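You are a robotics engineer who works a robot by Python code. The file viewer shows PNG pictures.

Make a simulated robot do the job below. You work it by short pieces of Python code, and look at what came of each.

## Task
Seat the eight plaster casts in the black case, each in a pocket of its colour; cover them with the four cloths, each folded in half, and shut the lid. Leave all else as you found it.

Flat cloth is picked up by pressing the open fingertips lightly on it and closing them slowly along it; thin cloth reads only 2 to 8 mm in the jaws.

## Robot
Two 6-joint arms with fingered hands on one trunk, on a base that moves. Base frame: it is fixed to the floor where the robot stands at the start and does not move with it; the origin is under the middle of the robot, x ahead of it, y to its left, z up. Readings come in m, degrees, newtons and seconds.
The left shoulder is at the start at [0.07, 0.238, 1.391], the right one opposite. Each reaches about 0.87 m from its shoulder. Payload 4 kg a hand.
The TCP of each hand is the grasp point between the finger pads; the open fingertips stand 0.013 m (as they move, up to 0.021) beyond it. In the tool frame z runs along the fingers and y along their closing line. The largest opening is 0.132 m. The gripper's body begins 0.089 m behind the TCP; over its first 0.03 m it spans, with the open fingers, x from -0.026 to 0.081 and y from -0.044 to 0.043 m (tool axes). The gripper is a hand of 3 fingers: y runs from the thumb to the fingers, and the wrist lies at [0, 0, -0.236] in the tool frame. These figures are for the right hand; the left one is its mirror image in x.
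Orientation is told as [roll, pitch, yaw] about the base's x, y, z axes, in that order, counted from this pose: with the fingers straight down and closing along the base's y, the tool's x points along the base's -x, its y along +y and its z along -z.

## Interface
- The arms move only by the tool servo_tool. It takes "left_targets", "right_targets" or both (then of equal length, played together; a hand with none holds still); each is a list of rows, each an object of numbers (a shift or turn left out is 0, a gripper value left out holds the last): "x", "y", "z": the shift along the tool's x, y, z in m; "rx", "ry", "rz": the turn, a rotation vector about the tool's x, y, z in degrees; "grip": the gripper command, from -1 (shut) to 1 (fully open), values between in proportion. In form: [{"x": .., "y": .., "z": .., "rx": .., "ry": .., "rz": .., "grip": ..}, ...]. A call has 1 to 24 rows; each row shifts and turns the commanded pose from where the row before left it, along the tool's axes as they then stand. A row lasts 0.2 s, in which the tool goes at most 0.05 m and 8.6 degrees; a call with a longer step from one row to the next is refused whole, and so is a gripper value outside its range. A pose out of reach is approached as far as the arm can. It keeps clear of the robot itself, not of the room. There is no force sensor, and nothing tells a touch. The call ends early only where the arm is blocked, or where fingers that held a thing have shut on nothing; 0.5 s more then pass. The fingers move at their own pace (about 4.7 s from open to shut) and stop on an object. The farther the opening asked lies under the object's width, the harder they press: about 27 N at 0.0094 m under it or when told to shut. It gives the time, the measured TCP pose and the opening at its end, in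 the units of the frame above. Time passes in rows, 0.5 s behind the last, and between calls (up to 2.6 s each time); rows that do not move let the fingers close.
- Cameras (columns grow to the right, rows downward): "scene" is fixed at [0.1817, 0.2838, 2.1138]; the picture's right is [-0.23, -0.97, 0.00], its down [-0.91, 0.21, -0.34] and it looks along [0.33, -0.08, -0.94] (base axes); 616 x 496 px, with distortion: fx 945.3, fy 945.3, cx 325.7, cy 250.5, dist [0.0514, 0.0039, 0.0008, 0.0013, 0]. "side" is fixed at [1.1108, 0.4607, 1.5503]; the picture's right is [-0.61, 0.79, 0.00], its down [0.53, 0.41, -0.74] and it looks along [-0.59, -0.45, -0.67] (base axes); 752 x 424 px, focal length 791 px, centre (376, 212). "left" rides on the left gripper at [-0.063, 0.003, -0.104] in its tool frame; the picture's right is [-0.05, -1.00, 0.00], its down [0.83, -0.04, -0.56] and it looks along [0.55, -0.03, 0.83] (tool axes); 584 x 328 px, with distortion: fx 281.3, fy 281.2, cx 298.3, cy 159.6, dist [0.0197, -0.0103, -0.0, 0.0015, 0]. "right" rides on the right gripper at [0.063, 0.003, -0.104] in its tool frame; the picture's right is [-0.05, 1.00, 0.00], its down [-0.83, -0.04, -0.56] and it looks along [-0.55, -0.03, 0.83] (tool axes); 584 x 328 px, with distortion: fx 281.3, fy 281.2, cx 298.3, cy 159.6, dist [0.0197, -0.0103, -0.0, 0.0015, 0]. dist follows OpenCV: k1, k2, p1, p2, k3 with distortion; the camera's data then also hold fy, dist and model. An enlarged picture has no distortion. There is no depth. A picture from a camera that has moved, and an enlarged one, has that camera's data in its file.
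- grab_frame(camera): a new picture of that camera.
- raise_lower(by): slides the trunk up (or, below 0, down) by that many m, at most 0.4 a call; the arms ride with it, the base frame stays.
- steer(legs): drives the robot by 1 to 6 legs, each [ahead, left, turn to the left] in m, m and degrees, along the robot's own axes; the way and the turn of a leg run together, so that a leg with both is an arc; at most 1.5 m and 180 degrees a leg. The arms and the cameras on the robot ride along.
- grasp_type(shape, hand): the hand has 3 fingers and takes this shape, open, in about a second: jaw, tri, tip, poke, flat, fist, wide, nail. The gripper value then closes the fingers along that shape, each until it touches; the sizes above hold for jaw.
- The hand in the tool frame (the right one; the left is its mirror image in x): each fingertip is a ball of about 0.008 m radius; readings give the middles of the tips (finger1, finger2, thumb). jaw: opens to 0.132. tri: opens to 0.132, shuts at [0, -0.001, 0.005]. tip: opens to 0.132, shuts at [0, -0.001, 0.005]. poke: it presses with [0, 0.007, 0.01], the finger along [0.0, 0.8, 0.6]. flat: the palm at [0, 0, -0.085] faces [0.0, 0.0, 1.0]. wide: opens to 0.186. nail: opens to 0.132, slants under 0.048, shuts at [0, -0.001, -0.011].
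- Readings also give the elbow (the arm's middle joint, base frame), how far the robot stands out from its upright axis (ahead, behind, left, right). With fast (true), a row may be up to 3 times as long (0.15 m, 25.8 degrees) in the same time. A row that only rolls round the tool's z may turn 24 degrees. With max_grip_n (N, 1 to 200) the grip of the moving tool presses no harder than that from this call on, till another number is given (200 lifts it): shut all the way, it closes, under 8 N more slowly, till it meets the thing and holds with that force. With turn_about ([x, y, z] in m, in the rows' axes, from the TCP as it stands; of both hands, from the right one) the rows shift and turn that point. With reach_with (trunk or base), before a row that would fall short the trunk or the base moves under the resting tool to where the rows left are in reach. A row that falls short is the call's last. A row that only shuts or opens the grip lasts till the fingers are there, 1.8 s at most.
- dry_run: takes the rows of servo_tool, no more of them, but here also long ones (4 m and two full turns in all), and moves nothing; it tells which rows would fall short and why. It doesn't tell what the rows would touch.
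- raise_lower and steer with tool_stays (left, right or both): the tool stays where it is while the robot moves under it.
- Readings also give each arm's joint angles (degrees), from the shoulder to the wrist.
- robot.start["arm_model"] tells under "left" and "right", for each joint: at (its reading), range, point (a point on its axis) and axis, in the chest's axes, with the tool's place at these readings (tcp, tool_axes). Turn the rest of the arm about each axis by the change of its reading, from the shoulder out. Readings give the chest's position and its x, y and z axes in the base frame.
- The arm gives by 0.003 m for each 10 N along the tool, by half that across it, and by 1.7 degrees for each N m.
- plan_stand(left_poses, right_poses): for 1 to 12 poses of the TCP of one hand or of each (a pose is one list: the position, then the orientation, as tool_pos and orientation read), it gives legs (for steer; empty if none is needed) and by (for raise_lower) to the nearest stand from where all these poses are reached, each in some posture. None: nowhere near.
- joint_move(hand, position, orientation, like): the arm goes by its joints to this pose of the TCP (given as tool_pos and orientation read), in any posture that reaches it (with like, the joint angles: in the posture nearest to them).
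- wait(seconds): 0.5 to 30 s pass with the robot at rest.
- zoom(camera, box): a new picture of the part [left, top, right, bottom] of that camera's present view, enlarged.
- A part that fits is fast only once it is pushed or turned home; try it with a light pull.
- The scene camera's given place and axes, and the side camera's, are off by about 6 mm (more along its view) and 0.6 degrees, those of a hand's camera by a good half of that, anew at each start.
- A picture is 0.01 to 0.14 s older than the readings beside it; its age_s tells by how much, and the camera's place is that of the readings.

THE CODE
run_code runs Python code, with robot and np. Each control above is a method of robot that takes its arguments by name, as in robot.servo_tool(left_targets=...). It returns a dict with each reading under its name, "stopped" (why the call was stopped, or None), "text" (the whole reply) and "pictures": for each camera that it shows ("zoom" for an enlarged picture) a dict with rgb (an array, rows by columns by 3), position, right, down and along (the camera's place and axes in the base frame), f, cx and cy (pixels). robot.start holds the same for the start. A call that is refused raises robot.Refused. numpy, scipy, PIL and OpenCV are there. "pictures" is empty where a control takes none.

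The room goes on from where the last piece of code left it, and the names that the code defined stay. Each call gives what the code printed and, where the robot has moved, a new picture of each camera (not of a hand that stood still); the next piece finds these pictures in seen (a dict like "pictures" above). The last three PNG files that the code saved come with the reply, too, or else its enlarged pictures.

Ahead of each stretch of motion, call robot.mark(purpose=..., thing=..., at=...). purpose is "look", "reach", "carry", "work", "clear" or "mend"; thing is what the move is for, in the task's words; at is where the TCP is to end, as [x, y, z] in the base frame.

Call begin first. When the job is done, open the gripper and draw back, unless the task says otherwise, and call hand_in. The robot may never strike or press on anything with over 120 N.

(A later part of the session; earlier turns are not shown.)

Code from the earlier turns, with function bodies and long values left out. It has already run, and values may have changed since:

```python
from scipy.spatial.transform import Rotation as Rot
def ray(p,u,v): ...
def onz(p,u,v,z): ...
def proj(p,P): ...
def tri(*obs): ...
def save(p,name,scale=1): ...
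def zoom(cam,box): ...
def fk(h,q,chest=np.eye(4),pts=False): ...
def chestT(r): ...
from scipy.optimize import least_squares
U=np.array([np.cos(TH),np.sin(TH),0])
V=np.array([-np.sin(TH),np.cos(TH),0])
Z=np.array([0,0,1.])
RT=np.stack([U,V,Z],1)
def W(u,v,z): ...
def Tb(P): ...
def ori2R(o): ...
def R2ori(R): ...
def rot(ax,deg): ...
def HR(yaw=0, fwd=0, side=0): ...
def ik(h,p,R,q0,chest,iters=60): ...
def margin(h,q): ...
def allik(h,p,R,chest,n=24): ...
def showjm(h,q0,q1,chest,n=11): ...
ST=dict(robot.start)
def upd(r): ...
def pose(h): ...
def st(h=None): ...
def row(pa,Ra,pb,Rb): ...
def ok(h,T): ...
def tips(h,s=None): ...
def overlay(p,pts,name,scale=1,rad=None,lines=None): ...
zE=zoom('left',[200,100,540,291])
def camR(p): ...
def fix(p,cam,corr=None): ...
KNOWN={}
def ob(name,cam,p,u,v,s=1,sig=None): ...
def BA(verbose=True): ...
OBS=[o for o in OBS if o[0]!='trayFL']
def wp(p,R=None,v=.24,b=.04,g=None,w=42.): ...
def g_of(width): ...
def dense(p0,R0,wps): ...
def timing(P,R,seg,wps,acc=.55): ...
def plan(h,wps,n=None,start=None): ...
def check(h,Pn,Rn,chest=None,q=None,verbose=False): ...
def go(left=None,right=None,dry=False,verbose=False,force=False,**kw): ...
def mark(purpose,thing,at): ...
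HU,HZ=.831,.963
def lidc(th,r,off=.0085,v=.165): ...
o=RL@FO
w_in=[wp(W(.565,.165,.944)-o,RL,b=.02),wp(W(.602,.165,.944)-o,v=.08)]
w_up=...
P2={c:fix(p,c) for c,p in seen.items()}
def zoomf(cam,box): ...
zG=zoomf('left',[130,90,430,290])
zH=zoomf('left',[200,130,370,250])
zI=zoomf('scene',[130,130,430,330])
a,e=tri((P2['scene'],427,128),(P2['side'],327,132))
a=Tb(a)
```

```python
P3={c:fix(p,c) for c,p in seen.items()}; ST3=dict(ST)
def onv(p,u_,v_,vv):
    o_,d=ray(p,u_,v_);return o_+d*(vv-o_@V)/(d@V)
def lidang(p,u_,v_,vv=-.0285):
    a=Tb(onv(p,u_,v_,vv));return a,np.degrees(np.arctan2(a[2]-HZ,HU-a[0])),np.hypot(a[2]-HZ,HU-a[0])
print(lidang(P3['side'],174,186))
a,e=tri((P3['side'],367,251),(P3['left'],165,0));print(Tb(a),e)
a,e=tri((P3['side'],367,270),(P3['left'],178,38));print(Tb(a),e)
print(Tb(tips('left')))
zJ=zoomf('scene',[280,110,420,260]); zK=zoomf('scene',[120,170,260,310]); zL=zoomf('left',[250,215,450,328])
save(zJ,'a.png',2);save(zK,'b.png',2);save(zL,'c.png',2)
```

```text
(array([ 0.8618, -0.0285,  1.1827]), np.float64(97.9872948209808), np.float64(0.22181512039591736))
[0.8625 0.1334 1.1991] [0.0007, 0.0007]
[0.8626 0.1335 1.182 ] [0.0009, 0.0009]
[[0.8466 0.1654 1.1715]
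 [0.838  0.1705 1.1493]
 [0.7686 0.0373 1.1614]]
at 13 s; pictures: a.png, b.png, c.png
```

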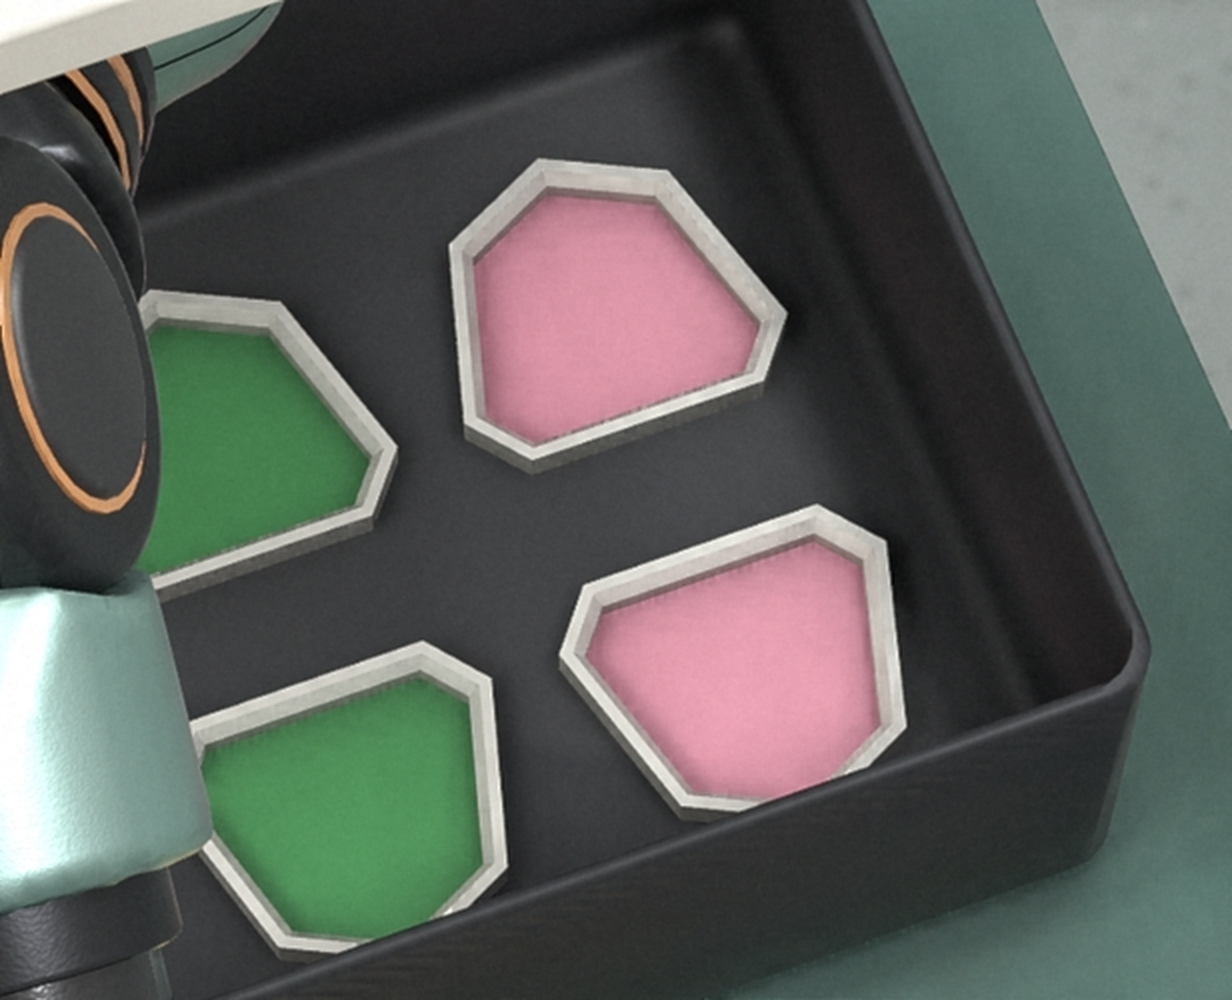

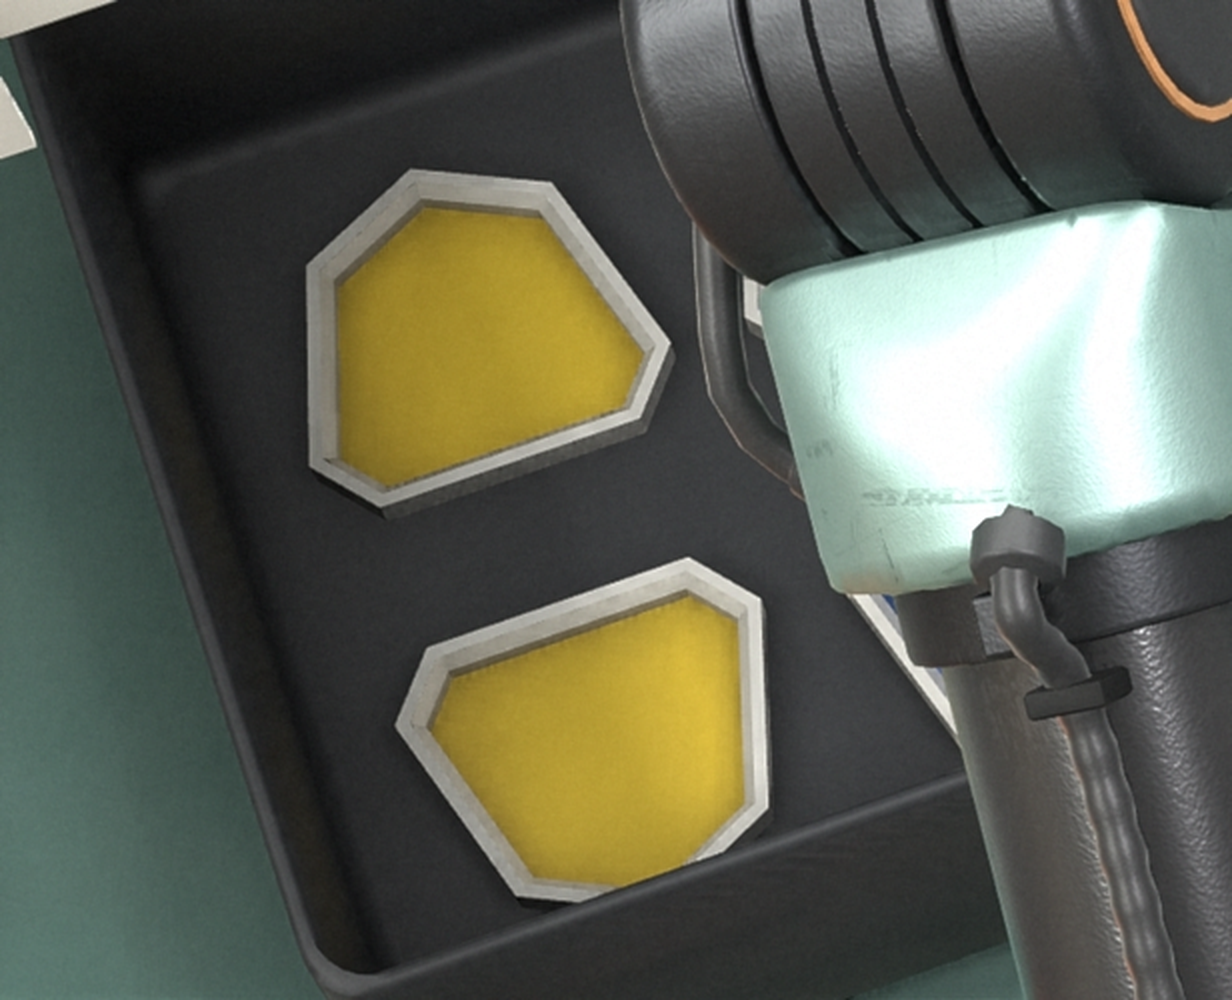

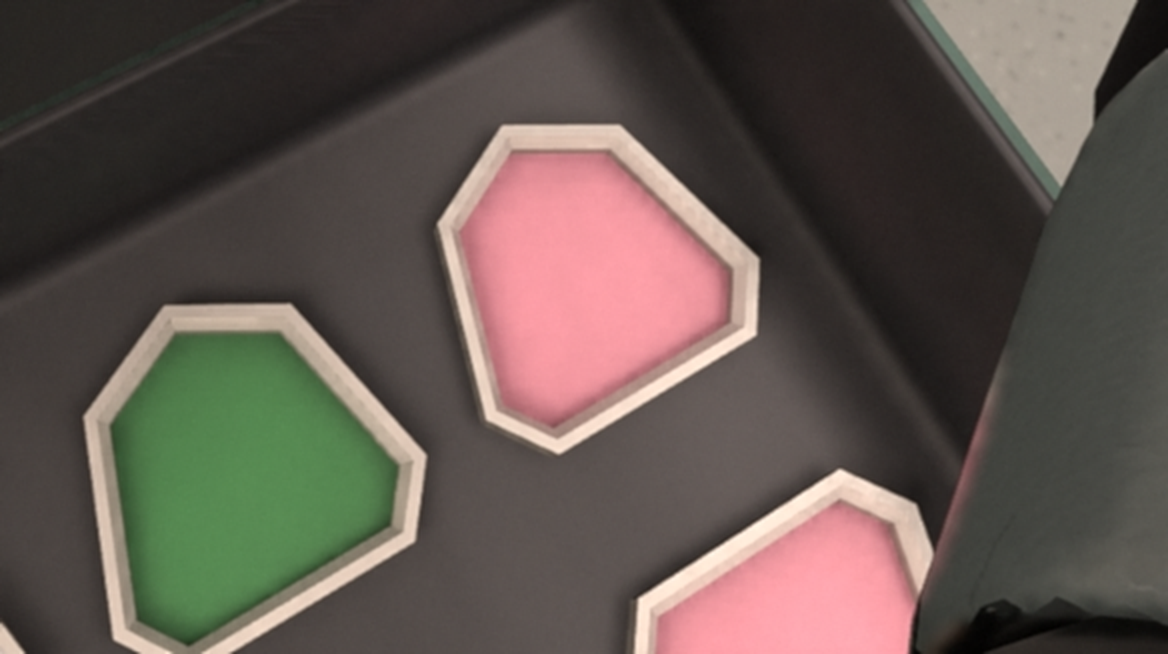

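```python
def obs(pre,cam,p,s,d,sig=.0003):
    for k,(u_,v_) in d.items(): ob(pre+'_'+k,cam,p,u_,v_,s,sig)
obs('pb','scene',zJ,2,dict(T=(541,158),SR=(668,170),HR=(787,314),BR=(763,380),BL=(533,459),HL=(464,425),SL=(449,244)))
obs('pb','left',zL,2,dict(T=(502,125),SR=(622,125),HR=(760,259),BR=(757,334),BL=(559,455),HL=(486,420),SL=(439,224)))
obs('pb','left',zG,2,dict(T=(576,60),SR=(640,62),HR=(709,120),BR=(701,148),BL=(586,199),HL=(548,186),SL=(532,101)),.0005)
obs('pf','scene',zJ,2,dict(BR=(817,504),HR=(887,541),SR=(907,726),SL=(681,806),HL=(559,655),BL=(583,584)))
obs('pf','left',zH,2,dict(BR=(818,130),HR=(884,155),SR=(935,317),SL=(735,414),HL=(602,281),BL=(616,215)))
obs('pf','left',zL,2,dict(BR=(841,469),HR=(917,504),BL=(636,601)))
obs('gf','scene',zJ,2,dict(BR=(423,641),HR=(491,677),SR=(508,865),SL=(279,949)))
obs('gf','left',zH,2,dict(BR=(473,279),HR=(541,306),SR=(575,491),SL=(343,604)))
obs('gb','scene',zJ,2,dict(T=(150,290),SR=(280,301),HR=(398,448),BR=(372,516)))
obs('gb','left',zL,2,dict(T=(165,306),SR=(292,304),HR=(427,456),BR=(416,541),HL=(114,638),SL=(84,415)))
obs('gb','left',zH,2,dict(T=(211,4),SR=(328,4),HR=(438,111),BR=(419,174),HL=(129,231),SL=(123,78)))
obs('bf','scene',zI,2,dict(BR=(539,488),BL=(389,541),SL=(446,681),SR=(587,629)),.0005)
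obs('bf','left',zG,2,dict(BR=(295,403),SR=(343,549),SL=(181,629),BL=(134,472)),.0005)
obs('bb','scene',zI,2,dict(HR=(526,364),BR=(511,406)),.0005)
obs('bb','left',zG,2,dict(HR=(290,291),BR=(273,328)),.0005)
ob('lid40','scene',zI,1223,85,2);ob('lid40','side',P2['side'],327,132,1,.001)
ob('tab98','side',P3['side'],367,270,1,.001);ob('tab98','left',P3['left'],178,38,1,.001)
X=BA()
for n in X:
    if n not in KNOWN: print(n,Tb(X[n]).round(4))
```

```text
[('l1_0', 'scene', np.float64(1.4)), ('r0_1', 'side', np.float64(1.3)), ('lidFR', 'side', np.float64(1.1)), ('b1', 'side', np.float64(4.1)), ('p1', 'side', np.float64(1.8))]
scene [-2.1  0.9  0.3] [-0.1  -0.28  0.5 ]
side [-6.2  1.4 -0.3] [-0.08  0.27 -0.04]
left [ 2.   3.9 -4.7] [-0.31 -0.25  0.19]
right [-0.  0.  0.] [-0.  0. -0.]
b1 [0.4727 0.0116 0.8845]
b2 [0.5155 0.0562 0.8831]
bb_BR [0.739  0.1821 0.8719]
bb_HR [0.7527 0.1722 0.8695]
bf_BL [0.7065 0.2372 0.874 ]
bf_BR [0.7055 0.1832 0.8759]
bf_SL [0.6519 0.2355 0.8736]
bf_SR [0.6527 0.1847 0.8722]
gb_BR [0.7371 0.093  0.8734]
gb_HL [0.7508 0.157  0.8755]
gb_HR [0.75   0.0824 0.8745]
gb_SL [0.7922 0.1453 0.8741]
gb_SR [0.7916 0.0939 0.874 ]
gb_T [0.8046 0.1195 0.8733]
gf_BR [0.7053 0.0934 0.8757]
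gf_HR [0.6916 0.0832 0.878 ]
gf_SL [0.6517 0.1459 0.8742]
gf_SR [0.6508 0.095  0.8776]
lab1 [0.6775 0.0671 0.9652]
lab2 [0.7656 0.0665 0.9652]
lab3 [0.6783 0.2628 0.9655]
lid40 [ 0.6631 -0.0294  1.1038]
lidFL [0.6148 0.3602 0.9656]
lidFR [ 0.6116 -0.0285  0.9648]
p1 [0.4362 0.0559 0.8834]
pb_BL [0.7368 0.0566 0.8748]
pb_BR [0.7367 0.0035 0.8758]
pb_HL [0.7503 0.0671 0.8731]
pb_HR [ 0.7498 -0.0075  0.8741]
pb_SL [0.7912 0.0552 0.8747]
pb_SR [0.7908 0.0041 0.8748]
pb_T [0.8044 0.029  0.8732]
pf_BL [0.7058 0.0573 0.8752]
pf_BR [0.7055 0.0032 0.8743]
pf_HL [0.6933 0.0672 0.8728]
pf_HR [ 0.6922 -0.0074  0.8745]
pf_SL [0.6532 0.0549 0.869 ]
pf_SR [0.6519 0.0042 0.8725]
tab98 [0.8628 0.1334 1.182 ]
tabL [0.5926 0.1949 0.9666]
tabL0 [0.6114 0.1951 0.9658]
tabR [0.5928 0.1356 0.9644]
tabR0 [0.6116 0.1356 0.9646]
tabl [ 0.3312 -0.0872  0.8614]
y1 [0.5252 0.1125 0.8869]
y2 [0.5212 0.1037 0.885 ]
at 13 s; pictures: none, as the robot has not moved
```

```python
for k,d in dict(yb=dict(T=(412,169),SR=(552,183),HR=(670,344),BR=(641,418),BL=(383,506),HL=(309,466),SL=(306,266)),yf=dict(BR=(689,558),HR=(763,600),SR=(769,806),SL=(516,896),HL=(395,725),BL=(427,648))).items():
    for n,(a,b) in d.items(): print(k,n,Tb(onz(fix(zK,'scene'),(a+.5)/2-.5,(b+.5)/2-.5,.8745)).round(4))
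zM=zoomf('side',[620,215,745,340]); zN=zoomf('side',[515,175,645,310]); zO=zoomf('scene',[325,295,475,445])
save(zM,'a.png',2);save(zN,'b.png',2);save(zO,'c.png',2)
```

```text
yb T [0.8048 0.2993 0.8745]
yb SR [0.7919 0.2741 0.8745]
yb HR [0.7506 0.2627 0.8745]
yb BR [0.7377 0.2729 0.8745]
yb BL [0.7381 0.3259 0.8745]
yb HL [0.7513 0.3371 0.8745]
yb SL [0.7922 0.3252 0.8745]
yf BR [0.7064 0.2732 0.8745]
yf HR [0.693  0.2624 0.8745]
yf SR [0.6525 0.2746 0.8745]
yf SL [0.6525 0.3257 0.8745]
yf HL [0.6939 0.3372 0.8745]
yf BL [0.7068 0.3267 0.8745]
at 13 s; pictures: a.png, b.png, c.png
```

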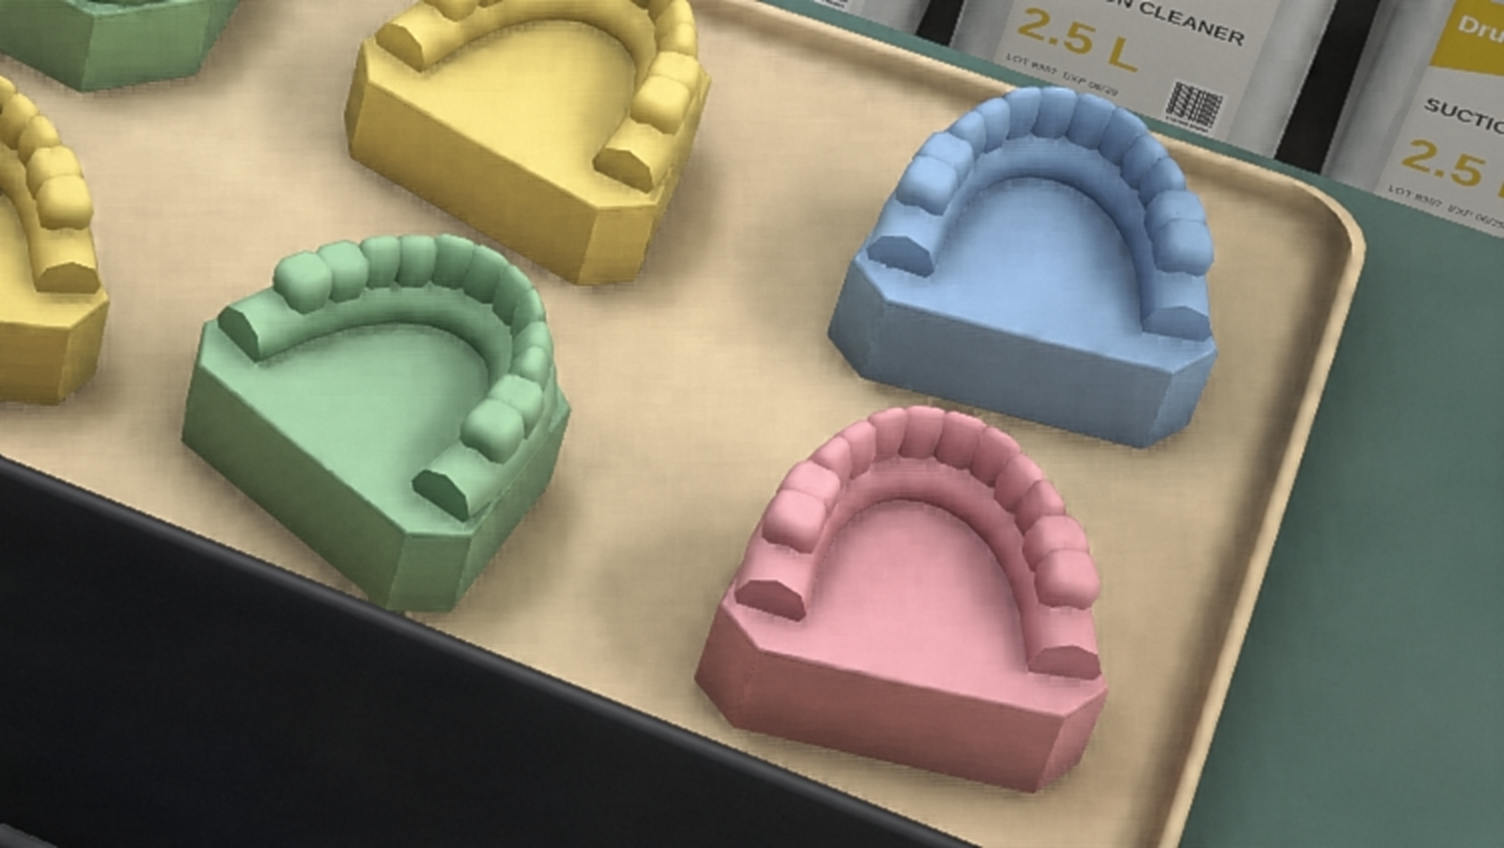

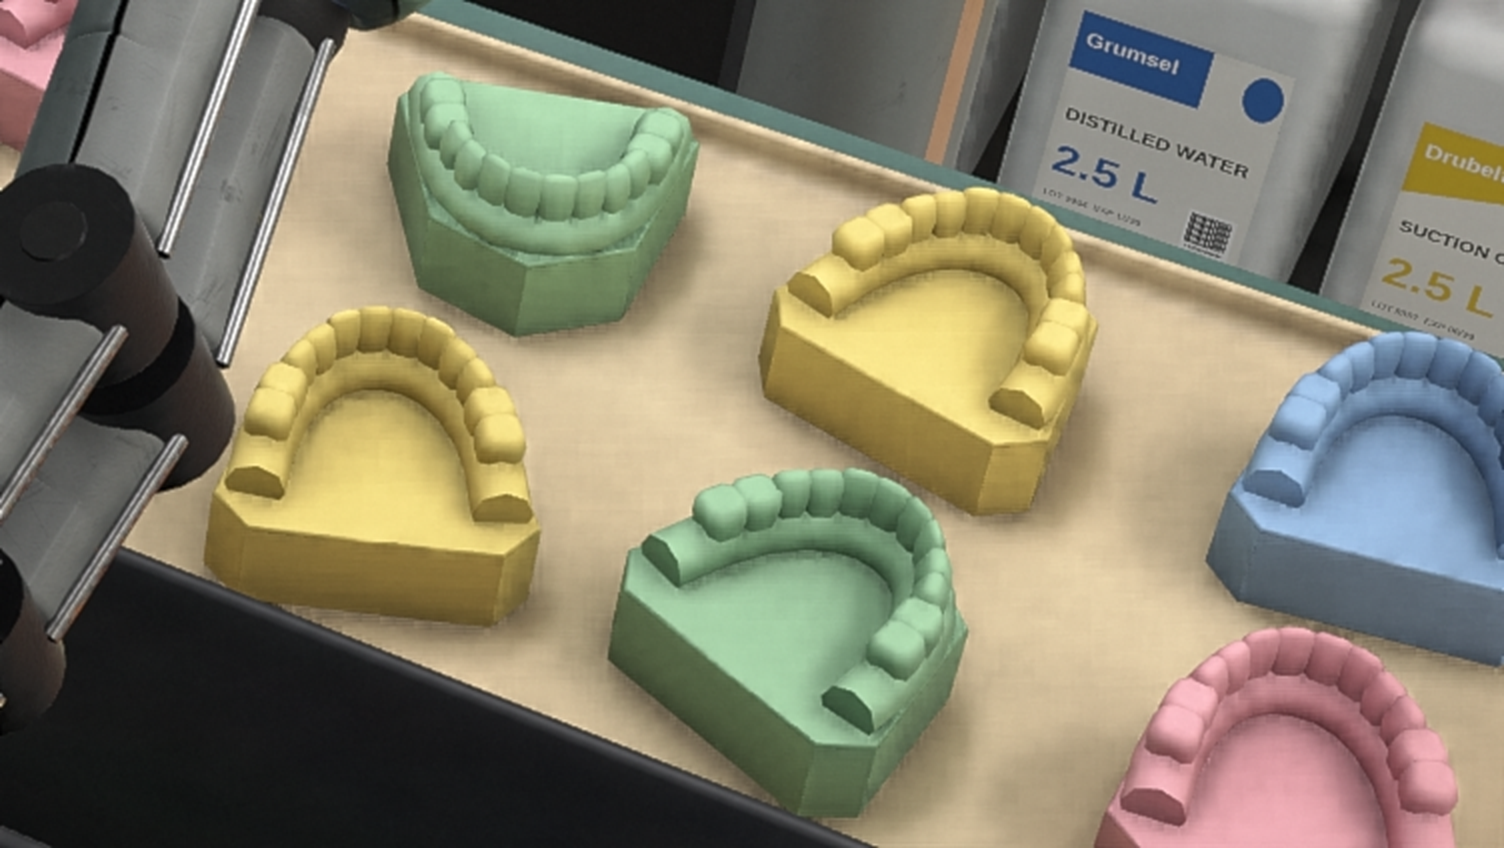

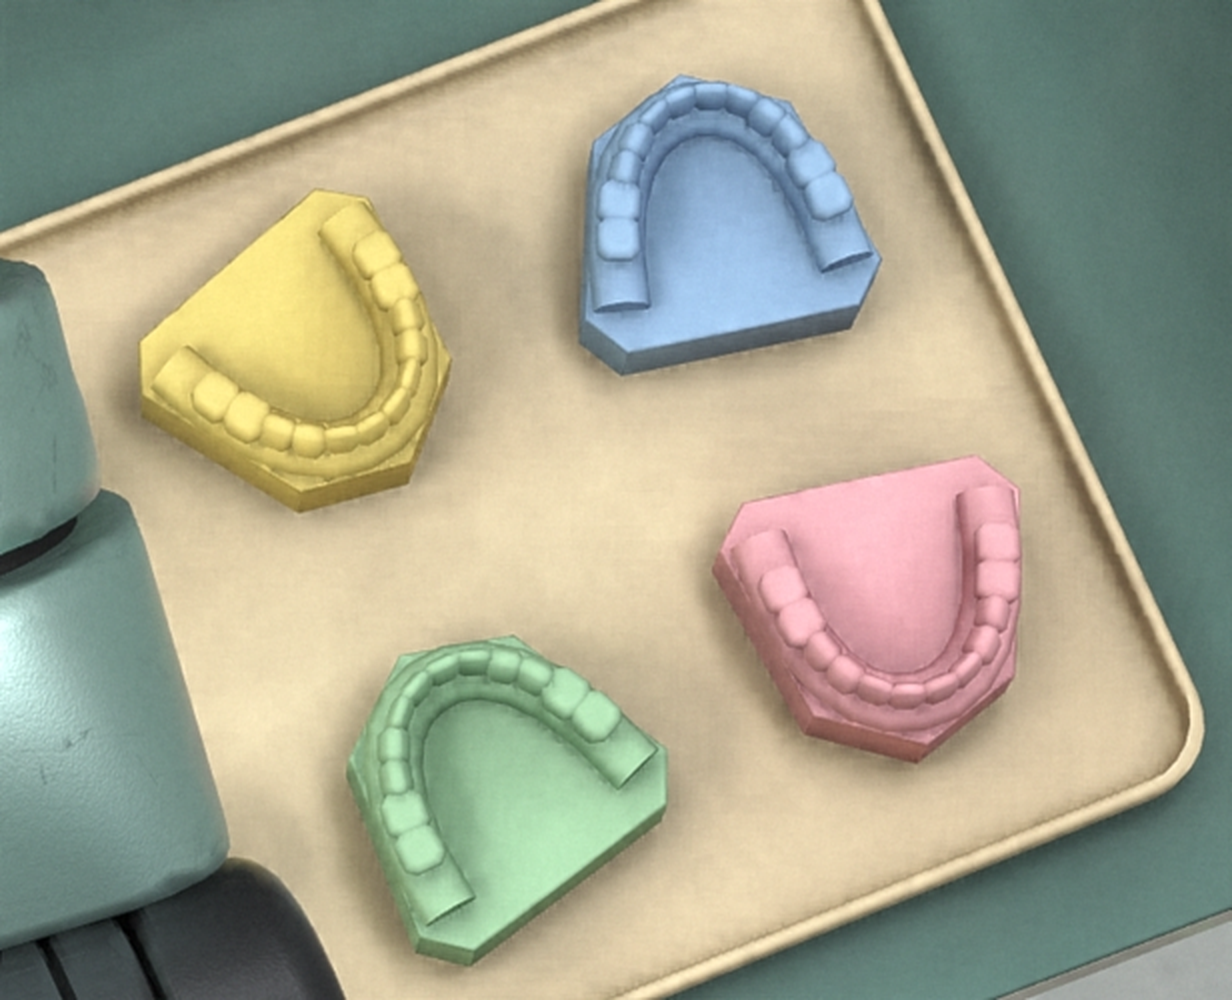

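```python
CO=[]
def cobs(c,cam,p,s,d,addba=True):
    for k,(a,b) in d.items():
        CO.append((c,k,cam,p,(a+.5)/s-.5,(b+.5)/s-.5))
# key: vertex, side (p/m), top/bottom
cobs('Y1','scene',zO,2,dict(Bpt=(317,189),Hpt=(366,196),Spt=(451,359),Tpt=(414,459),Tpb=(409,484),Smt=(301,487),Smb=(300,512),Hmt=(141,393),Hmb=(142,415),Bmt=(140,343)))
cobs('B1','scene',zO,2,dict(Tpt=(680,74),Spt=(594,141),Hpt=(584,317),Hpb=(580,343),Bpt=(626,351),Bpb=(622,375),Bmt=(858,305),Bmb=(850,329),Hmt=(881,258),Smt=(790,102)))
cobs('P2','scene',zO,2,dict(Bpt=(977,455),Hpt=(1019,489),Tpt=(923,740),Tpb=(917,763),Smt=(811,712),Smb=(806,736),Hmt=(718,550),Hmb=(713,572),Bmt=(743,503)))
cobs('G2','scene',zO,2,dict(Tpt=(399,654),Smt=(515,634),Hmt=(666,747),Bmt=(667,799),Bpt=(472,947),Bpb=(471,966),Hpt=(419,938),Hpb=(418,957),Spt=(349,757)))
cobs('Y1','side',zN,2,dict(Hpt=(215,487),Hpb=(205,561),Bpt=(247,525),Bpb=(237,601),Bmt=(503,552),Bmb=(495,626),Hmt=(539,526),Hmb=(531,600)))
cobs('G1','side',zN,2,dict(Hpt=(630,549),Bpt=(622,584),Bpb=(608,658),Bmt=(811,743),Bmb=(799,816),Hmt=(874,745),Hmb=(860,817),Smt=(969,635)))
cobs('Y2','side',zN,2,dict(Hpt=(776,288),Bpt=(778,320),Bpb=(766,392),Bmt=(992,446),Bmb=(977,513),Hmt=(1045,441),Hmb=(1029,511),Smt=(1099,323)))
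cobs('G2','side',zN,2,dict(Tpt=(527,266),Tpb=(519,336),Spt=(636,252),Spb=(625,320),Smt=(428,218),Smb=(419,288),Hpt=(699,143),Hmt=(398,97)))
cobs('P1','side',zM,2,dict(Hpt=(722,601),Hpb=(695,678),Bpt=(758,648),Bpb=(734,724),Bmt=(1064,715),Bmb=(1035,792),Hmt=(1107,688)))
cobs('B2','side',zM,2,dict(Hpt=(855,260),Hpb=(827,332),Bpt=(886,303),Bpb=(860,376),Bmt=(1173,373),Bmb=(1144,446),Hmt=(1217,350)))
cobs('B1','left',zE,2,dict(Hmt=(725,359),Spt=(473,295),Bpt=(540,463),Bpb=(521,488),Bmt=(722,402)))
cobs('Y1','left',zE,2,dict(Bpt=(246,353),Hpt=(290,354),Spt=(381,494),Bmt=(96,505),Smt=(255,641)))
from collections import Counter
cnt=Counter((c,k) for c,k,*_ in CO)
for c,k,cam,p,a,b in CO:
    if cnt[c,k]>1: ob('c'+c+k,cam,p,a,b,1,.0003)
OBS=[o for o in OBS if o[0] not in('y1','y2','b1','b2','p1')]
X=BA()
SH=np.array([.023,.009,.031,.046,.021,.056,.865,.884])
def cvert(k,sh=None):
    bl,ha,hl,sa,sl,ta,zb,zt=SH if sh is None else sh
    a,l={'B':(0,bl),'H':(ha,hl),'S':(sa,sl),'T':(ta,0)}[k[0]]
    return np.array([a,l if k[1]=='p' else -l,zt if k[2]=='t' else zb])
def cworld(ps,x):
    t=np.radians(ps[2]);return W(ps[0]+x[0]*np.cos(t)-x[1]*np.sin(t),ps[1]+x[0]*np.sin(t)+x[1]*np.cos(t),x[2])
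CAST=dict(B1=[.47,.04,-10],Y1=[.51,.13,-160],G1=[.52,.2,155],P1=[.52,.3,-175],P2=[.44,.03,170],G2=[.39,.11,20],Y2=[.43,.2,170],B2=[.44,.3,-175])
def fitcasts():
    global SH
    N=list(CAST);rays=[ray(fix(p,cam),a,b) for c,k,cam,p,a,b in CO]
    def res(x):
        out=[]
        for (c,k,*_),(o_,d) in zip(CO,rays):
            l=cworld(x[8+3*N.index(c):11+3*N.index(c)],cvert(k,x[:8]))-o_;out.append((l-d*(l@d))*1000)
        return np.ravel(out)
    s=least_squares(res,np.r_[SH,np.ravel([CAST[n] for n in N])],x_scale=np.r_[[.001]*8,[.001,.001,1]*8]);SH=s.x[:8]
    e=np.linalg.norm(s.fun.reshape(-1,3),axis=1);print('shape',SH,'rms',e.mean().round(2),[(o[0],o[1],o[2],round(x,1)) for o,x in zip(CO,e) if x>1])
    for i,n in enumerate(N): CAST[n]=s.x[8+3*i:11+3*i];print(n,CAST[n],'centre',Tb(cworld(CAST[n],[.028,0,0]))[:2])
fitcasts()
```

```text
[('l1_0', 'scene', np.float64(1.3)), ('r0_1', 'side', np.float64(1.3)), ('lidFR', 'side', np.float64(1.1))]
scene [-1.7 -0.5 -0.3] [-0.17 -0.3   0.52]
side [-4.4  0.2 -0.3] [-0.17  0.15 -0.02]
left [ 2.1  3.7 -4.9] [-0.36 -0.26  0.2 ]
right [ 0. -0. -0.] [-0.  0. -0.]
shape [0.0238 0.0082 0.0304 0.0437 0.0203 0.0538 0.8669 0.8858] rms 0.45 [('P2', 'Tpt', 'scene', np.float64(1.0)), ('Y1', 'Hmb', 'side', np.float64(1.0)), ('Y1', 'Spt', 'left', np.float64(1.2))]
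B1 [ 0.4686  0.0431 -8.7879] centre [0.4962 0.0388]
Y1 [   0.517     0.1345 -158.6881] centre [0.4909 0.1244]
G1 [  0.5149   0.2005 155.4839] centre [0.4895 0.2121]
P1 [   0.5145    0.3032 -167.0873] centre [0.4872 0.2969]
P2 [  0.4322   0.0334 171.0006] centre [0.4045 0.0377]
G2 [ 0.38    0.1161 16.5761] centre [0.4068 0.1241]
Y2 [  0.4279   0.2031 165.5626] centre [0.4007 0.2101]
B2 [   0.4268    0.2998 -170.6724] centre [0.3992 0.2953]
at 13 s; pictures: none, as the robot has not moved
```

```python
def chest_at(u,v,hd,z):
    T=np.eye(4);T[:3,:3]=rot(Z,hd)@RT;T[:3,3]=W(u,v,z);return T
def ika(h,p,R,chest):
    # closed form on the nominal arm, elbow-down branch, wrist bent down (q6<0)
    sg=1 if h=='left' else -1
    w=chest[:3,:3].T@(p-.236*R[:,2]-chest[:3,3])-np.array([.066,sg*.2375,0])
    e=np.array([.031,-.320]);f=np.array([-.029,-.315]);d=np.linalg.norm(w)
    c=(d*d-e@e-f@f)/(2*np.linalg.norm(e)*np.linalg.norm(f))
    if abs(c)>1: return None
    q4=np.arccos(c)+np.arctan2(e[0],-e[1])-np.arctan2(f[0],-f[1])
    wx=e[0]+f[0]*np.cos(q4)-f[1]*np.sin(q4);wz=e[1]+f[0]*np.sin(q4)+f[1]*np.cos(q4)
    s=sg*w[1]/-wz
    if abs(s)>1: return None
    q2=np.arcsin(s);q1=np.arctan2(w[0],-w[2])-np.arctan2(wx,-wz*np.cos(q2))
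    Rf=rot([0,-1,0],np.degrees(q1))@rot([sg,0,0],np.degrees(q2))@rot([0,-1,0],np.degrees(q4))
    M=Rf.T@chest[:3,:3].T@R@np.array([[0,1,0],[1,0,0],[0,0,-1.]]).T
    a,b,c=Rot.from_matrix(M).as_euler('ZYZ',degrees=True)
    return np.array([np.degrees(q1),np.degrees(q2),0,np.degrees(q4),a,-b,c])
print(ika('left',*pose('left'),chestT(ST)),ST['left_joint angles']);print(ika('right',*pose('right'),chestT(ST)),ST['right_joint angles'])
PV=dict(P=.0300,G=.1199,B=.2098,Y=.2997)
POCK={}
for k,v_ in PV.items():
    du=(v_-.03)*.004
    POCK[k+'f']=np.array([.7055+du-.0065,v_,179.8]);POCK[k+'b']=np.array([.7368+du+.0065,v_,-.2])
def score(q):
    if q is None: return -99
    lo=-6 if q[0]<15 else max(-18,-6-(q[0]-15)*.35)
    return min((q[1]-lo)*2,65-q[1],q[3]-25,142-q[3],113+q[5],q[0]+60)
pts=[]
for c in CAST.values():
    for z in(.893,.96): pts.append(cworld(c,[.025,0,z]))
for c in POCK.values():
    for z in(.893,1.01): pts.append(cworld(c,[.025,0,z]))
R_=HR(-90)
import warnings;warnings.filterwarnings('ignore')
from scipy.optimize import minimize
for h,sg in(('left',1),('right',-1)):
    for hd in(-20,-10,0,10,20):
        f=lambda x:-min(score(ika(h,p,R_,chest_at(x[0],x[1],hd,min(x[2],1.49)))) for p in pts)
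        best=min((minimize(f,[u0,.165-sg*.38,1.38],method='Nelder-Mead',options=dict(maxfev=120,initial_simplex=np.array([u0,.165-sg*.38,1.38])+np.r_[np.zeros((1,3)),.04*np.eye(3)])) for u0 in(.15,.22)),key=lambda s:s.fun)
        print(h,hd,best.x.round(3),round(-best.fun,1))
```

```text
[ 37.3265   6.467    0.      77.92    31.698  -55.0912  64.0535] [36.6, 6.6, 0.0, 79.5, 31.5, -55.8, 64.7]
[  49.7894  -18.1198    0.       64.2196   12.8743 -114.8016   81.3612] [49.0, -18.5, 0.0, 66.1, -13.5, -115.8, -81.8]
left -20 [ 0.15  -0.215  1.38 ] -99.0
left -10 [ 0.15  -0.215  1.38 ] -99.0
left 0 [ 0.15  -0.215  1.38 ] -99.0
left 10 [ 0.15  -0.215  1.38 ] -99.0
left 20 [ 0.15  -0.215  1.38 ] -99.0
right -20 [0.15  0.545 1.38 ] -99.0
right -10 [0.15  0.545 1.38 ] -99.0
right 0 [0.15  0.545 1.38 ] -99.0
right 10 [0.15  0.545 1.38 ] -99.0
right 20 [0.15  0.545 1.38 ] -99.0
at 13 s; pictures: none, as the robot has not moved
```

```python
_ika=ika
def ika(h,p,R,chest):
    q=_ika(h,p,R,chest)
    if q is not None and h=='right': q[[4,6]]*=-1
    return q
def vscore(wr,u,v,hd,z,det=False):
    # left arm, hand straight down; wr: wrist points in table frame
    d=wr-np.array([u,v,z]);t=np.radians(hd)
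    x=d[:,0]*np.cos(t)+d[:,1]*np.sin(t)-.066;y=-d[:,0]*np.sin(t)+d[:,1]*np.cos(t)-.2375;zz=d[:,2]
    D=np.sqrt(x*x+y*y+zz*zz);c=(D*D-.3215**2-.3163**2)/(2*.3215*.3163)
    q4=np.arccos(np.clip(c,-1,1))+np.radians(10.8)
    wx=.031-.029*np.cos(q4)+.315*np.sin(q4);wz=-.32-.029*np.sin(q4)-.315*np.cos(q4)
    s=y/-wz;q2=np.arcsin(np.clip(s,-1,1));q1=np.arctan2(x,-zz)-np.arctan2(wx,-wz*np.cos(q2))
    fz=np.sin(q1)*np.sin(q4)-np.cos(q1)*np.cos(q4)*np.cos(q2);q6=np.degrees(np.arccos(-fz))
    q1,q2,q4=np.degrees([q1,q2,q4]);lo=np.where(q1<15,-6,np.maximum(-18,-6-(q1-15)*.35))
    M=np.stack([(q2-lo)*2,(.92-s)*80,(.627-D)*600,142-q4,113-q6,q1+60])
    return M.min(1) if det else M.min()
wr=Tb(np.array(pts))+[0,0,.236]
for name,ww in(('left',wr),('right',wr*[1,-1,1])):
  for hd in(-20,-10,0,10,20,30):
    b=max(((vscore(ww,u,v,hd,z),u,v) +(z,) for u in np.arange(.05,.36,.015) for v in np.arange(-.36,-.05,.015)-(0 if name=='left' else .33) for z in np.arange(1.25,1.495,.02)))
    print(name,hd,np.round(b,3),vscore(ww,b[1],b[2],hd,b[3],True).round(0))
```

```text
left -20 [-15.867   0.11   -0.075   1.49 ] [-10. -16. -16.  14.   8. -14.]
left -10 [-16.594   0.17   -0.135   1.49 ] [-10. -17. -12.  12.   6. -13.]
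left 0 [-15.218   0.23   -0.18    1.49 ] [ -6. -15.  -9.  10.   5. -10.]
left 10 [-12.295   0.29   -0.225   1.49 ] [-11. -12. -11.   9.   5.  -5.]
left 20 [-14.247   0.35   -0.285   1.47 ] [-13. -12. -14.   6.   2.  -1.]
left 30 [-24.03    0.35   -0.345   1.35 ] [-19. -21. -24.  -4. -15.  24.]
right -20 [-15.432   0.11   -0.405   1.49 ] [-13. -15. -15.  14.   8. -13.]
right -10 [-15.702   0.17   -0.465   1.49 ] [-13. -16. -12.  12.   6. -12.]
right 0 [-14.263   0.23   -0.51    1.49 ] [ -8. -14.  -9.  10.   5.  -9.]
right 10 [-11.362   0.29   -0.555   1.49 ] [-11. -11. -10.   9.   5.  -5.]
right 20 [-13.959   0.35   -0.615   1.47 ] [-13. -11. -14.   6.   2.  -1.]
right 30 [-23.737   0.35   -0.675   1.35 ] [-19. -21. -24.  -5. -15.  24.]
at 13 s; pictures: none, as the robot has not moved
```

```python
def vsc(w,G,sg):
    u,v,hd,z=G.T;t=np.radians(hd);dx,dy,zz=w[0]-u,w[1]-v,w[2]-z
    x=dx*np.cos(t)+dy*np.sin(t)-.066;y=sg*(-dx*np.sin(t)+dy*np.cos(t))-.2375
    D=np.sqrt(x*x+y*y+zz*zz);c=(D*D-.3215**2-.3163**2)/(2*.3215*.3163)
    q4=np.arccos(np.clip(c,-1,1))+np.radians(10.8)
    wx=.031-.029*np.cos(q4)+.315*np.sin(q4);wz=-.32-.029*np.sin(q4)-.315*np.cos(q4)
    s=y/-wz;q2=np.arcsin(np.clip(s,-1,1));q1=np.arctan2(x,-zz)-np.arctan2(wx,-wz*np.cos(q2))
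    fz=np.sin(q1)*np.sin(q4)-np.cos(q1)*np.cos(q4)*np.cos(q2);q6=np.degrees(np.arccos(-fz))
    q1,q2,q4=np.degrees([q1,q2,q4]);lo=np.where(q1<15,-6,np.maximum(-18,-6-(q1-15)*.35))
    return np.stack([(q2-lo)*2,(.92-s)*80,(.627-D)*600,142-q4,113-q6,q1+60]).min(0)
G=np.array([(u,v,hd,z) for u in np.arange(.0,.26,.02) for v in np.arange(-.4,.75,.02) for hd in range(-40,41,10) for z in(1.39,1.44,1.48)])
def wr_(c,z): return Tb(cworld(c,[.025,0,z+.236]))
SC={}
for h,sg in(('L',1),('R',-1)):
    for n,c in CAST.items(): SC[h,n]=np.minimum(vsc(wr_(c,.893),G,sg),vsc(wr_(c,.94),G,sg))
    for n,c in POCK.items(): SC[h,n]=np.minimum(vsc(wr_(c,.893),G,sg),vsc(wr_(c,1.0),G,sg))
import itertools
names=list(CAST)
for flips in [(0,0,0,0),(0,0,1,0),(0,0,0,1),(0,0,1,1)]:
    asg=dict(B1='Bb',B2='Bf',G2='Gb',G1='Gf',P1='Pb' if flips[2] else 'Pf',P2='Pf' if flips[2] else 'Pb',Y1='Yb' if flips[3] else 'Yf',Y2='Yf' if flips[3] else 'Yb')
    for hs in('L','R','LR'):
        S=np.stack([np.max([np.minimum(SC[h,n],SC[h,asg[n]]) for h in hs],0) for n in names],1)
        keep=(S>0).sum(1)>=1;S_=S[keep];G_=G[keep]
        best={}
        for m in range(1,256):
            s=S_[:,[i for i in range(8) if m>>i&1]].min(1);j=s.argmax();best[m]=(s[j],G_[j])
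        m=max(range(1,255),key=lambda m:min(best[m][0],best[255^m][0]))
        print(flips,hs,'single',round(best[255][0],1),'|',[names[i] for i in range(8) if m>>i&1],round(best[m][0],1),best[m][1],round(best[255^m][0],1),best[255^m][1])
```

```text
(0, 0, 0, 0) L single -10.5 | ['B1', 'Y1', 'P2', 'G2'] 9.9 [ 0.24 -0.2   0.    1.48] 9.8 [  0.08   0.16 -40.     1.48]
(0, 0, 0, 0) R single -12.5 | ['B1', 'P2', 'G2'] 10.3 [ 0.18  0.34 10.    1.48] 7.0 [ 0.16  0.5  10.    1.48]
(0, 0, 0, 0) LR single -10.5 | ['B1', 'Y1', 'P2', 'G2'] 9.9 [ 0.24 -0.2   0.    1.48] 10.8 [ 0.18  0.5  10.    1.48]
(0, 0, 1, 0) L single -10.5 | ['B1', 'Y1', 'P2', 'G2'] 5.8 [  0.18  -0.16 -10.     1.48] 4.5 [  0.16   0.04 -20.     1.48]
(0, 0, 1, 0) R single -12.5 | ['B1', 'Y1', 'G1', 'P2', 'G2'] 5.7 [ 0.1   0.26 30.    1.48] 4.1 [ 0.1   0.4  30.    1.44]
(0, 0, 1, 0) LR single -10.5 | ['B1', 'Y1', 'P2', 'G2'] 6.7 [ 0.12  0.24 30.    1.48] 4.5 [  0.16   0.04 -20.     1.48]
(0, 0, 0, 1) L single -10.5 | ['B1', 'P2', 'G2'] 9.9 [ 0.24 -0.2   0.    1.48] 7.4 [  0.08   0.16 -40.     1.48]
(0, 0, 0, 1) R single -12.5 | ['B1', 'P2', 'G2'] 10.3 [ 0.18  0.34 10.    1.48] 7.0 [ 0.16  0.5  10.    1.48]
(0, 0, 0, 1) LR single -10.5 | ['B1', 'P2', 'G2'] 10.3 [ 0.18  0.34 10.    1.48] 7.4 [  0.08   0.16 -40.     1.48]
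(0, 0, 1, 1) L single -10.5 | ['B1', 'Y1', 'P2', 'G2'] 4.7 [  0.12  -0.06 -30.     1.48] 4.5 [  0.16   0.04 -20.     1.48]
(0, 0, 1, 1) R single -12.5 | ['B1', 'Y1', 'P2', 'G2'] 5.6 [ 0.14  0.28 20.    1.44] 3.1 [ 0.22  0.5  10.    1.48]
(0, 0, 1, 1) LR single -10.5 | ['B1', 'Y1', 'P2', 'G2'] 5.6 [ 0.14  0.28 20.    1.44] 4.5 [  0.16   0.04 -20.     1.48]
at 13 s; pictures: none, as the robot has not moved
```

```python
def gpose(c,mode,z):
    return cworld(c,[.0243 if mode=='A' else .0269,0,z]),HR(c[2]-90 if mode=='A' else c[2]+90)
def fscore(q):
    if q is None: return -99
    lo=-6 if q[0]<15 else max(-18,-6-(q[0]-15)*.35)
    return min((q[1]-lo)*2,(62-q[1])*.7,(q[3]-30)*.7,142-q[3],113+q[5],q[0]+60,170-abs(q[6]),160-abs(q[4]))
def pair(n,k,ch,det=False):
    best=None
    for mode in 'AB':
        Q=[ika('right',*gpose(c,mode,z),ch) for c,zs in((CAST[n],(.895,.95)),(POCK[k],(1.0,.895))) for z in zs]
        s=min(fscore(q) for q in Q)
        if s>-99 and max(abs(q[6]) for q in Q)>120: s=min(s,11)
        if best is None or s>best[0]: best=(s,mode,Q)
    return best if det else best[0]
PAIRS=[('B1','Bb'),('B2','Bf'),('G2','Gb'),('G1','Gf'),('P1','Pf'),('P2','Pb'),('Y1','Yb'),('Y2','Yf'),('Y1','Yf'),('Y2','Yb')]
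print(PAIRS)
for hd in(0,10):
  for u_ in(.18,.21,.24):
    for v_ in(.33,.37,.41,.45,.49,.53):
        print(hd,u_,v_,[int(pair(n,k,chest_at(u_,v_,hd,1.48))) for n,k in PAIRS])
```

```text
[('B1', 'Bb'), ('B2', 'Bf'), ('G2', 'Gb'), ('G1', 'Gf'), ('P1', 'Pf'), ('P2', 'Pb'), ('Y1', 'Yb'), ('Y2', 'Yf'), ('Y1', 'Yf'), ('Y2', 'Yb')]
0 0.18 0.33 [-99, -136, -11, -51, -88, -1, -99, -74, -44, -99]
0 0.18 0.37 [-3, -107, 0, -30, -73, -7, -99, -45, -36, -99]
0 0.18 0.41 [0, -79, 0, -9, -55, -99, -99, -26, -26, -99]
0 0.18 0.45 [0, -50, -5, 9, -35, -99, -5, -14, -14, -5]
0 0.18 0.49 [0, -20, -99, 11, -13, -99, -1, -2, -2, -1]
0 0.18 0.53 [-4, 9, -99, 14, 9, -99, -1, 7, 7, 0]
0 0.21 0.33 [-6, -99, -13, -58, -101, 6, -99, -83, -53, -99]
0 0.21 0.37 [1, -123, 11, -35, -83, 9, -15, -51, -43, -51]
0 0.21 0.41 [11, -89, 12, -11, -63, 5, -8, -32, -32, -18]
0 0.21 0.45 [8, -56, 10, 8, -40, -6, 0, -19, -19, 0]
0 0.21 0.49 [2, -23, 6, 10, -16, -99, -4, -5, -5, 9]
0 0.21 0.53 [-1, 7, -5, 13, 9, -99, -5, 5, 5, 11]
0 0.24 0.33 [-14, -102, -15, -66, -117, 7, -31, -92, -61, -92]
0 0.24 0.37 [-4, -144, 9, -41, -95, 9, -24, -56, -50, -56]
0 0.24 0.41 [6, -98, 10, -14, -71, 1, -16, -37, -37, -20]
0 0.24 0.45 [4, -62, 8, 7, -46, -99, -7, -23, -23, -7]
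0 0.24 0.49 [-2, -26, 2, 10, -19, -99, -8, -7, -7, 3]
0 0.24 0.53 [-8, 7, -14, 14, 8, -99, -9, 4, 4, 9]
10 0.18 0.33 [12, -113, 10, -27, -70, 10, 0, -52, -27, -52]
10 0.18 0.37 [10, -86, 10, -4, -53, 2, 3, -21, -16, -21]
10 0.18 0.41 [1, -57, 10, 11, -32, -99, 1, -3, -3, 10]
10 0.18 0.45 [-8, -27, 4, 14, -9, -99, 0, 5, 5, 10]
10 0.18 0.49 [-99, 5, -12, 15, 7, -99, -3, 5, 2, 11]
10 0.18 0.53 [-99, 10, -99, 11, 5, -99, -7, 5, -7, 5]
10 0.21 0.33 [10, -136, 8, -35, -83, 4, -8, -62, -34, -62]
10 0.21 0.37 [7, -101, 8, -9, -63, -2, 0, -28, -21, -28]
10 0.21 0.41 [-3, -68, 4, 11, -40, -99, 1, -7, -7, 6]
10 0.21 0.45 [-99, -34, -2, 16, -15, -99, 0, 4, 4, 8]
10 0.21 0.49 [-99, 0, -99, 12, 3, -99, -2, 4, -1, 5]
10 0.21 0.53 [-99, 8, -99, 7, 0, -99, -99, 0, -99, 0]
10 0.24 0.33 [4, -99, 4, -44, -97, -1, -16, -72, -41, -72]
10 0.24 0.37 [5, -117, 2, -16, -75, -8, -7, -35, -28, -35]
10 0.24 0.41 [-8, -79, -1, 12, -49, -99, 0, -12, -12, 1]
10 0.24 0.45 [-99, -42, -8, 13, -21, -99, 0, 2, 3, 3]
10 0.24 0.49 [-99, -5, -99, 8, -2, -99, -5, 0, -5, 0]
10 0.24 0.53 [-99, 2, -99, 3, -5, -99, -99, -6, -99, -6]
at 13 s; pictures: none, as the robot has not moved
```

```python
for u_ in(.165,.175,.185):
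    for v_ in(.50,.51,.52): print(u_,v_,[int(pair(n,k,chest_at(u_,v_,10,1.48))) for n,k in PAIRS])
CH1=chest_at(.18,.335,10,1.48);CH2=chest_at(.175,.51,10,1.48)
for n,k,ch in[('B1','Bb',CH1),('G2','Gb',CH1),('P2','Pb',CH1),('B2','Bf',CH2),('G1','Gf',CH2),('P1','Pf',CH2),('Y1','Yf',CH2),('Y2','Yb',CH2)]:
    s,m,Q=pair(n,k,ch,True);print(n,k,round(s),m,[q.round(0).astype(int).tolist() for q in Q])
def TT(p,R):
    T=np.eye(4);T[:3,:3]=R;T[:3,3]=p;return T
CN=chest_at(*Tb(ST['chest position'])[:2],-7.2,1.39)
Tr=CN@np.linalg.inv(CH1)@TT(*gpose(CAST['B1'],'A',.99))
Tl=fk('left',[-32,10,0,125,0,-48,90],CN)
print(Tb(Tr[:3,3]),Tb(Tl[:3,3]),R2ori(Tl[:3,:3]),Tb((CH1@np.linalg.inv(CN)@Tl)[:3,3]))
pl,Rl=pose('left')
wl=[wp(pl-.06*U,v=.15),wp(Tl[:3,3],Tl[:3,:3])]
wr0=[wp(Tr[:3,3],Tr[:3,:3],g=g_of(.061))]
go(left=wl,right=wr0,dry=True,verbose=True)
```

```text
0.165 0.5 [-17, 11, -16, 15, 8, -99, -4, 6, 2, 11]
0.165 0.51 [-99, 11, -99, 14, 8, -99, -5, 6, 0, 11]
0.165 0.52 [-99, 11, -99, 14, 7, -99, -6, 7, -1, 10]
0.175 0.5 [-99, 10, -99, 14, 7, -99, -4, 6, 0, 11]
0.175 0.51 [-99, 10, -99, 13, 7, -99, -4, 6, -1, 9]
0.175 0.52 [-99, 10, -99, 12, 6, -99, -5, 6, -3, 8]
0.185 0.5 [-99, 10, -99, 13, 6, -99, -3, 5, 0, 9]
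0.185 0.51 [-99, 10, -99, 12, 5, -99, -4, 6, -3, 7]
0.185 0.52 [-99, 10, -99, 11, 5, -99, -5, 5, -5, 6]
B1 Bb 13 A [[-29, 27, 0, 110, 24, -79, 28], [-32, 36, 0, 121, 30, -84, 36], [28, -2, 0, 72, -1, -100, 11], [30, -1, 0, 49, -1, -79, 11]]
G2 Gb 11 A [[-41, 3, 0, 120, 2, -79, -5], [-43, 4, 0, 131, 3, -88, -4], [25, 10, 0, 75, 9, -100, 8], [27, 8, 0, 53, 7, -80, 5]]
P2 Pb 10 A [[-45, 29, 0, 118, 21, -71, -147], [-50, 42, 0, 129, 27, -73, -135], [24, 22, 0, 73, 20, -98, 4], [27, 18, 0, 50, 16, -78, -1]]
B2 Bf 11 B [[-41, 4, 0, 120, 3, -79, 3], [-43, 6, 0, 131, 4, -88, 4], [5, 27, 0, 96, 28, -101, 13], [6, 21, 0, 78, 20, -85, 6]]
G1 Gf 14 B [[-29, 28, 0, 110, 24, -79, 44], [-31, 36, 0, 120, 31, -84, 52], [2, 42, 0, 90, 42, -92, 10], [6, 31, 0, 72, 32, -80, 1]]
P1 Pf 7 B [[-25, 7, 0, 112, 6, -86, 0], [-26, 9, 0, 122, 8, -96, 2], [1, 52, 0, 79, 52, -85, 2], [9, 39, 0, 58, 40, -74, -10]]
Y1 Yf -1 B [[-34, 46, 0, 104, 41, -66, 0], [-42, 64, 0, 114, 49, -61, 13], [9, 11, 0, 98, 11, -107, 12], [8, 8, 0, 80, 8, -88, 9]]
Y2 Yb 10 A [[-45, 30, 0, 118, 22, -70, -141], [-50, 43, 0, 129, 27, -72, -129], [26, 10, 0, 73, 9, -100, 7], [29, 8, 0, 51, 7, -80, 5]]
[ 0.2161 -0.3747  0.9   ] [0.4443 0.2208 0.9267] [ 11.9731 -44.132  -13.72  ] [0.5345 0.6756 1.0167]
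[0.791 0.105 1.163] [ 35.   7.   0.  82.  31. -56.  65.] 0.0 0.092
[0.769 0.105 1.163] [ 31.   7.   0.  88.  31. -58.  67.] 0.0 0.094
[0.746 0.107 1.159] [ 27.   7.   0.  94.  30. -60.  69.] 0.0 0.103
[0.72  0.114 1.145] [ 22.   8.   0. 100.  28. -61.  72.] 0.0 0.124
[0.692 0.125 1.123] [ 17.   9.   0. 105.  25. -62.  74.] 0.0 0.152
[0.664 0.136 1.1  ] [ 11.   9.   0. 110.  23. -62.  76.] 0.0 0.182
[0.635 0.147 1.078] [  5.  10.   0. 114.  20. -62.  78.] 0.0 0.212
[0.607 0.158 1.056] [ -1.  10.   0. 118.  18. -61.  80.] 0.0 0.242
[0.579 0.169 1.033] [ -6.  11.   0. 120.  15. -60.  81.] 0.0 0.273
[0.551 0.18  1.011] [-12.  11.   0. 123.  12. -58.  83.] 0.0 0.303
[0.523 0.19  0.989] [-18.  11.   0. 124.   9. -56.  85.] 0.0 0.333
[0.494 0.201 0.966] [-23.  11.   0. 125.   6. -53.  86.] 0.0 0.363
[0.468 0.212 0.946] [-28.  11.   0. 125.   3. -51.  88.] 0.0 0.391
[0.451 0.218 0.932] [-31.  10.   0. 125.   1. -49.  90.] 0.0 0.409
[0.444 0.221 0.927] [-32.  10.   0. 125.  -0. -48.  90.] 0.0 0.417
left 15 rows; ik err 0.0000 margin 19 q2min 7 q4min 82 |q6|min 48 step 6 shelf 0.092 end [-32.  10.   0. 125.  -0. -48.  90.]
[ 0.59  -0.169  1.082] [  47.  -18.    0.   68.  -14. -116.  -80.] 0.0 0.038
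[ 0.567 -0.182  1.07 ] [  42.  -18.    0.   76.  -15. -119.  -76.] 0.0 0.059
[ 0.537 -0.198  1.056] [  35.  -17.    0.   85.  -16. -121.  -71.] 0.0 0.088
[ 0.508 -0.214  1.042] [  29.  -16.    0.   93.  -16. -122.  -65.] 0.0 0.119
[ 0.479 -0.23   1.028] [  24.  -14.    0.   99.  -15. -123.  -58.] 0.0 0.151
[ 0.45  -0.246  1.014] [  18.  -11.    0.  105.  -13. -123.  -51.] 0.0 0.183
[ 0.421 -0.262  0.999] [  13.   -8.    0.  111.   -9. -123.  -42.] 0.0 0.215
[ 0.392 -0.278  0.985] [   7.   -3.    0.  115.   -4. -123.  -33.] 0.0 0.247
[ 0.362 -0.294  0.971] [   2.    2.    0.  119.    3. -121.  -21.] 0.0 0.279
[ 0.333 -0.31   0.957] [  -4.    9.    0.  122.   10. -118.   -9.] 0.0 0.312
[ 0.304 -0.326  0.943] [ -10.   16.    0.  125.   18. -113.    4.] 0.0 0.344
[ 0.275 -0.342  0.929] [ -17.   25.    0.  127.   25. -106.   17.] 0.0 0.376
[ 0.246 -0.358  0.915] [-25.  34.   0. 127.  31. -97.  31.] 0.0 0.409
[ 0.224 -0.37   0.904] [-31.  41.   0. 128.  35. -89.  40.] 0.0 0.433
[ 0.216 -0.375  0.9  ] [-33.  44.   0. 128.  36. -86.  44.] 0.0 0.442
right 15 rows; ik err 0.0000 margin -8 q2min -18 q4min 68 |q6|min 86 step 13 shelf 0.038 end [-33.  44.   0. 128.  36. -86.  44.]
right hand would fall short: row 1, 2, 3, 4, 5, 6, 7 (row 1: joint 5 at its end (1 is at the shoulder); short by 0.011 m and 2.0 degrees; another posture of the arm reaches the last pose; with reach_with the robot looks for a place from which the rows are in reach)
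left fingertips at the last pose, as now bent (base frame): [[0.432, 0.345, 0.942], [0.415, 0.349, 0.925], [0.41, 0.2, 0.912]]
right fingertips at the last pose, as now bent (base frame): [[0.334, -0.358, 0.895], [0.327, -0.38, 0.895], [0.189, -0.321, 0.896]]
at 13 s; pictures: scene, side
```

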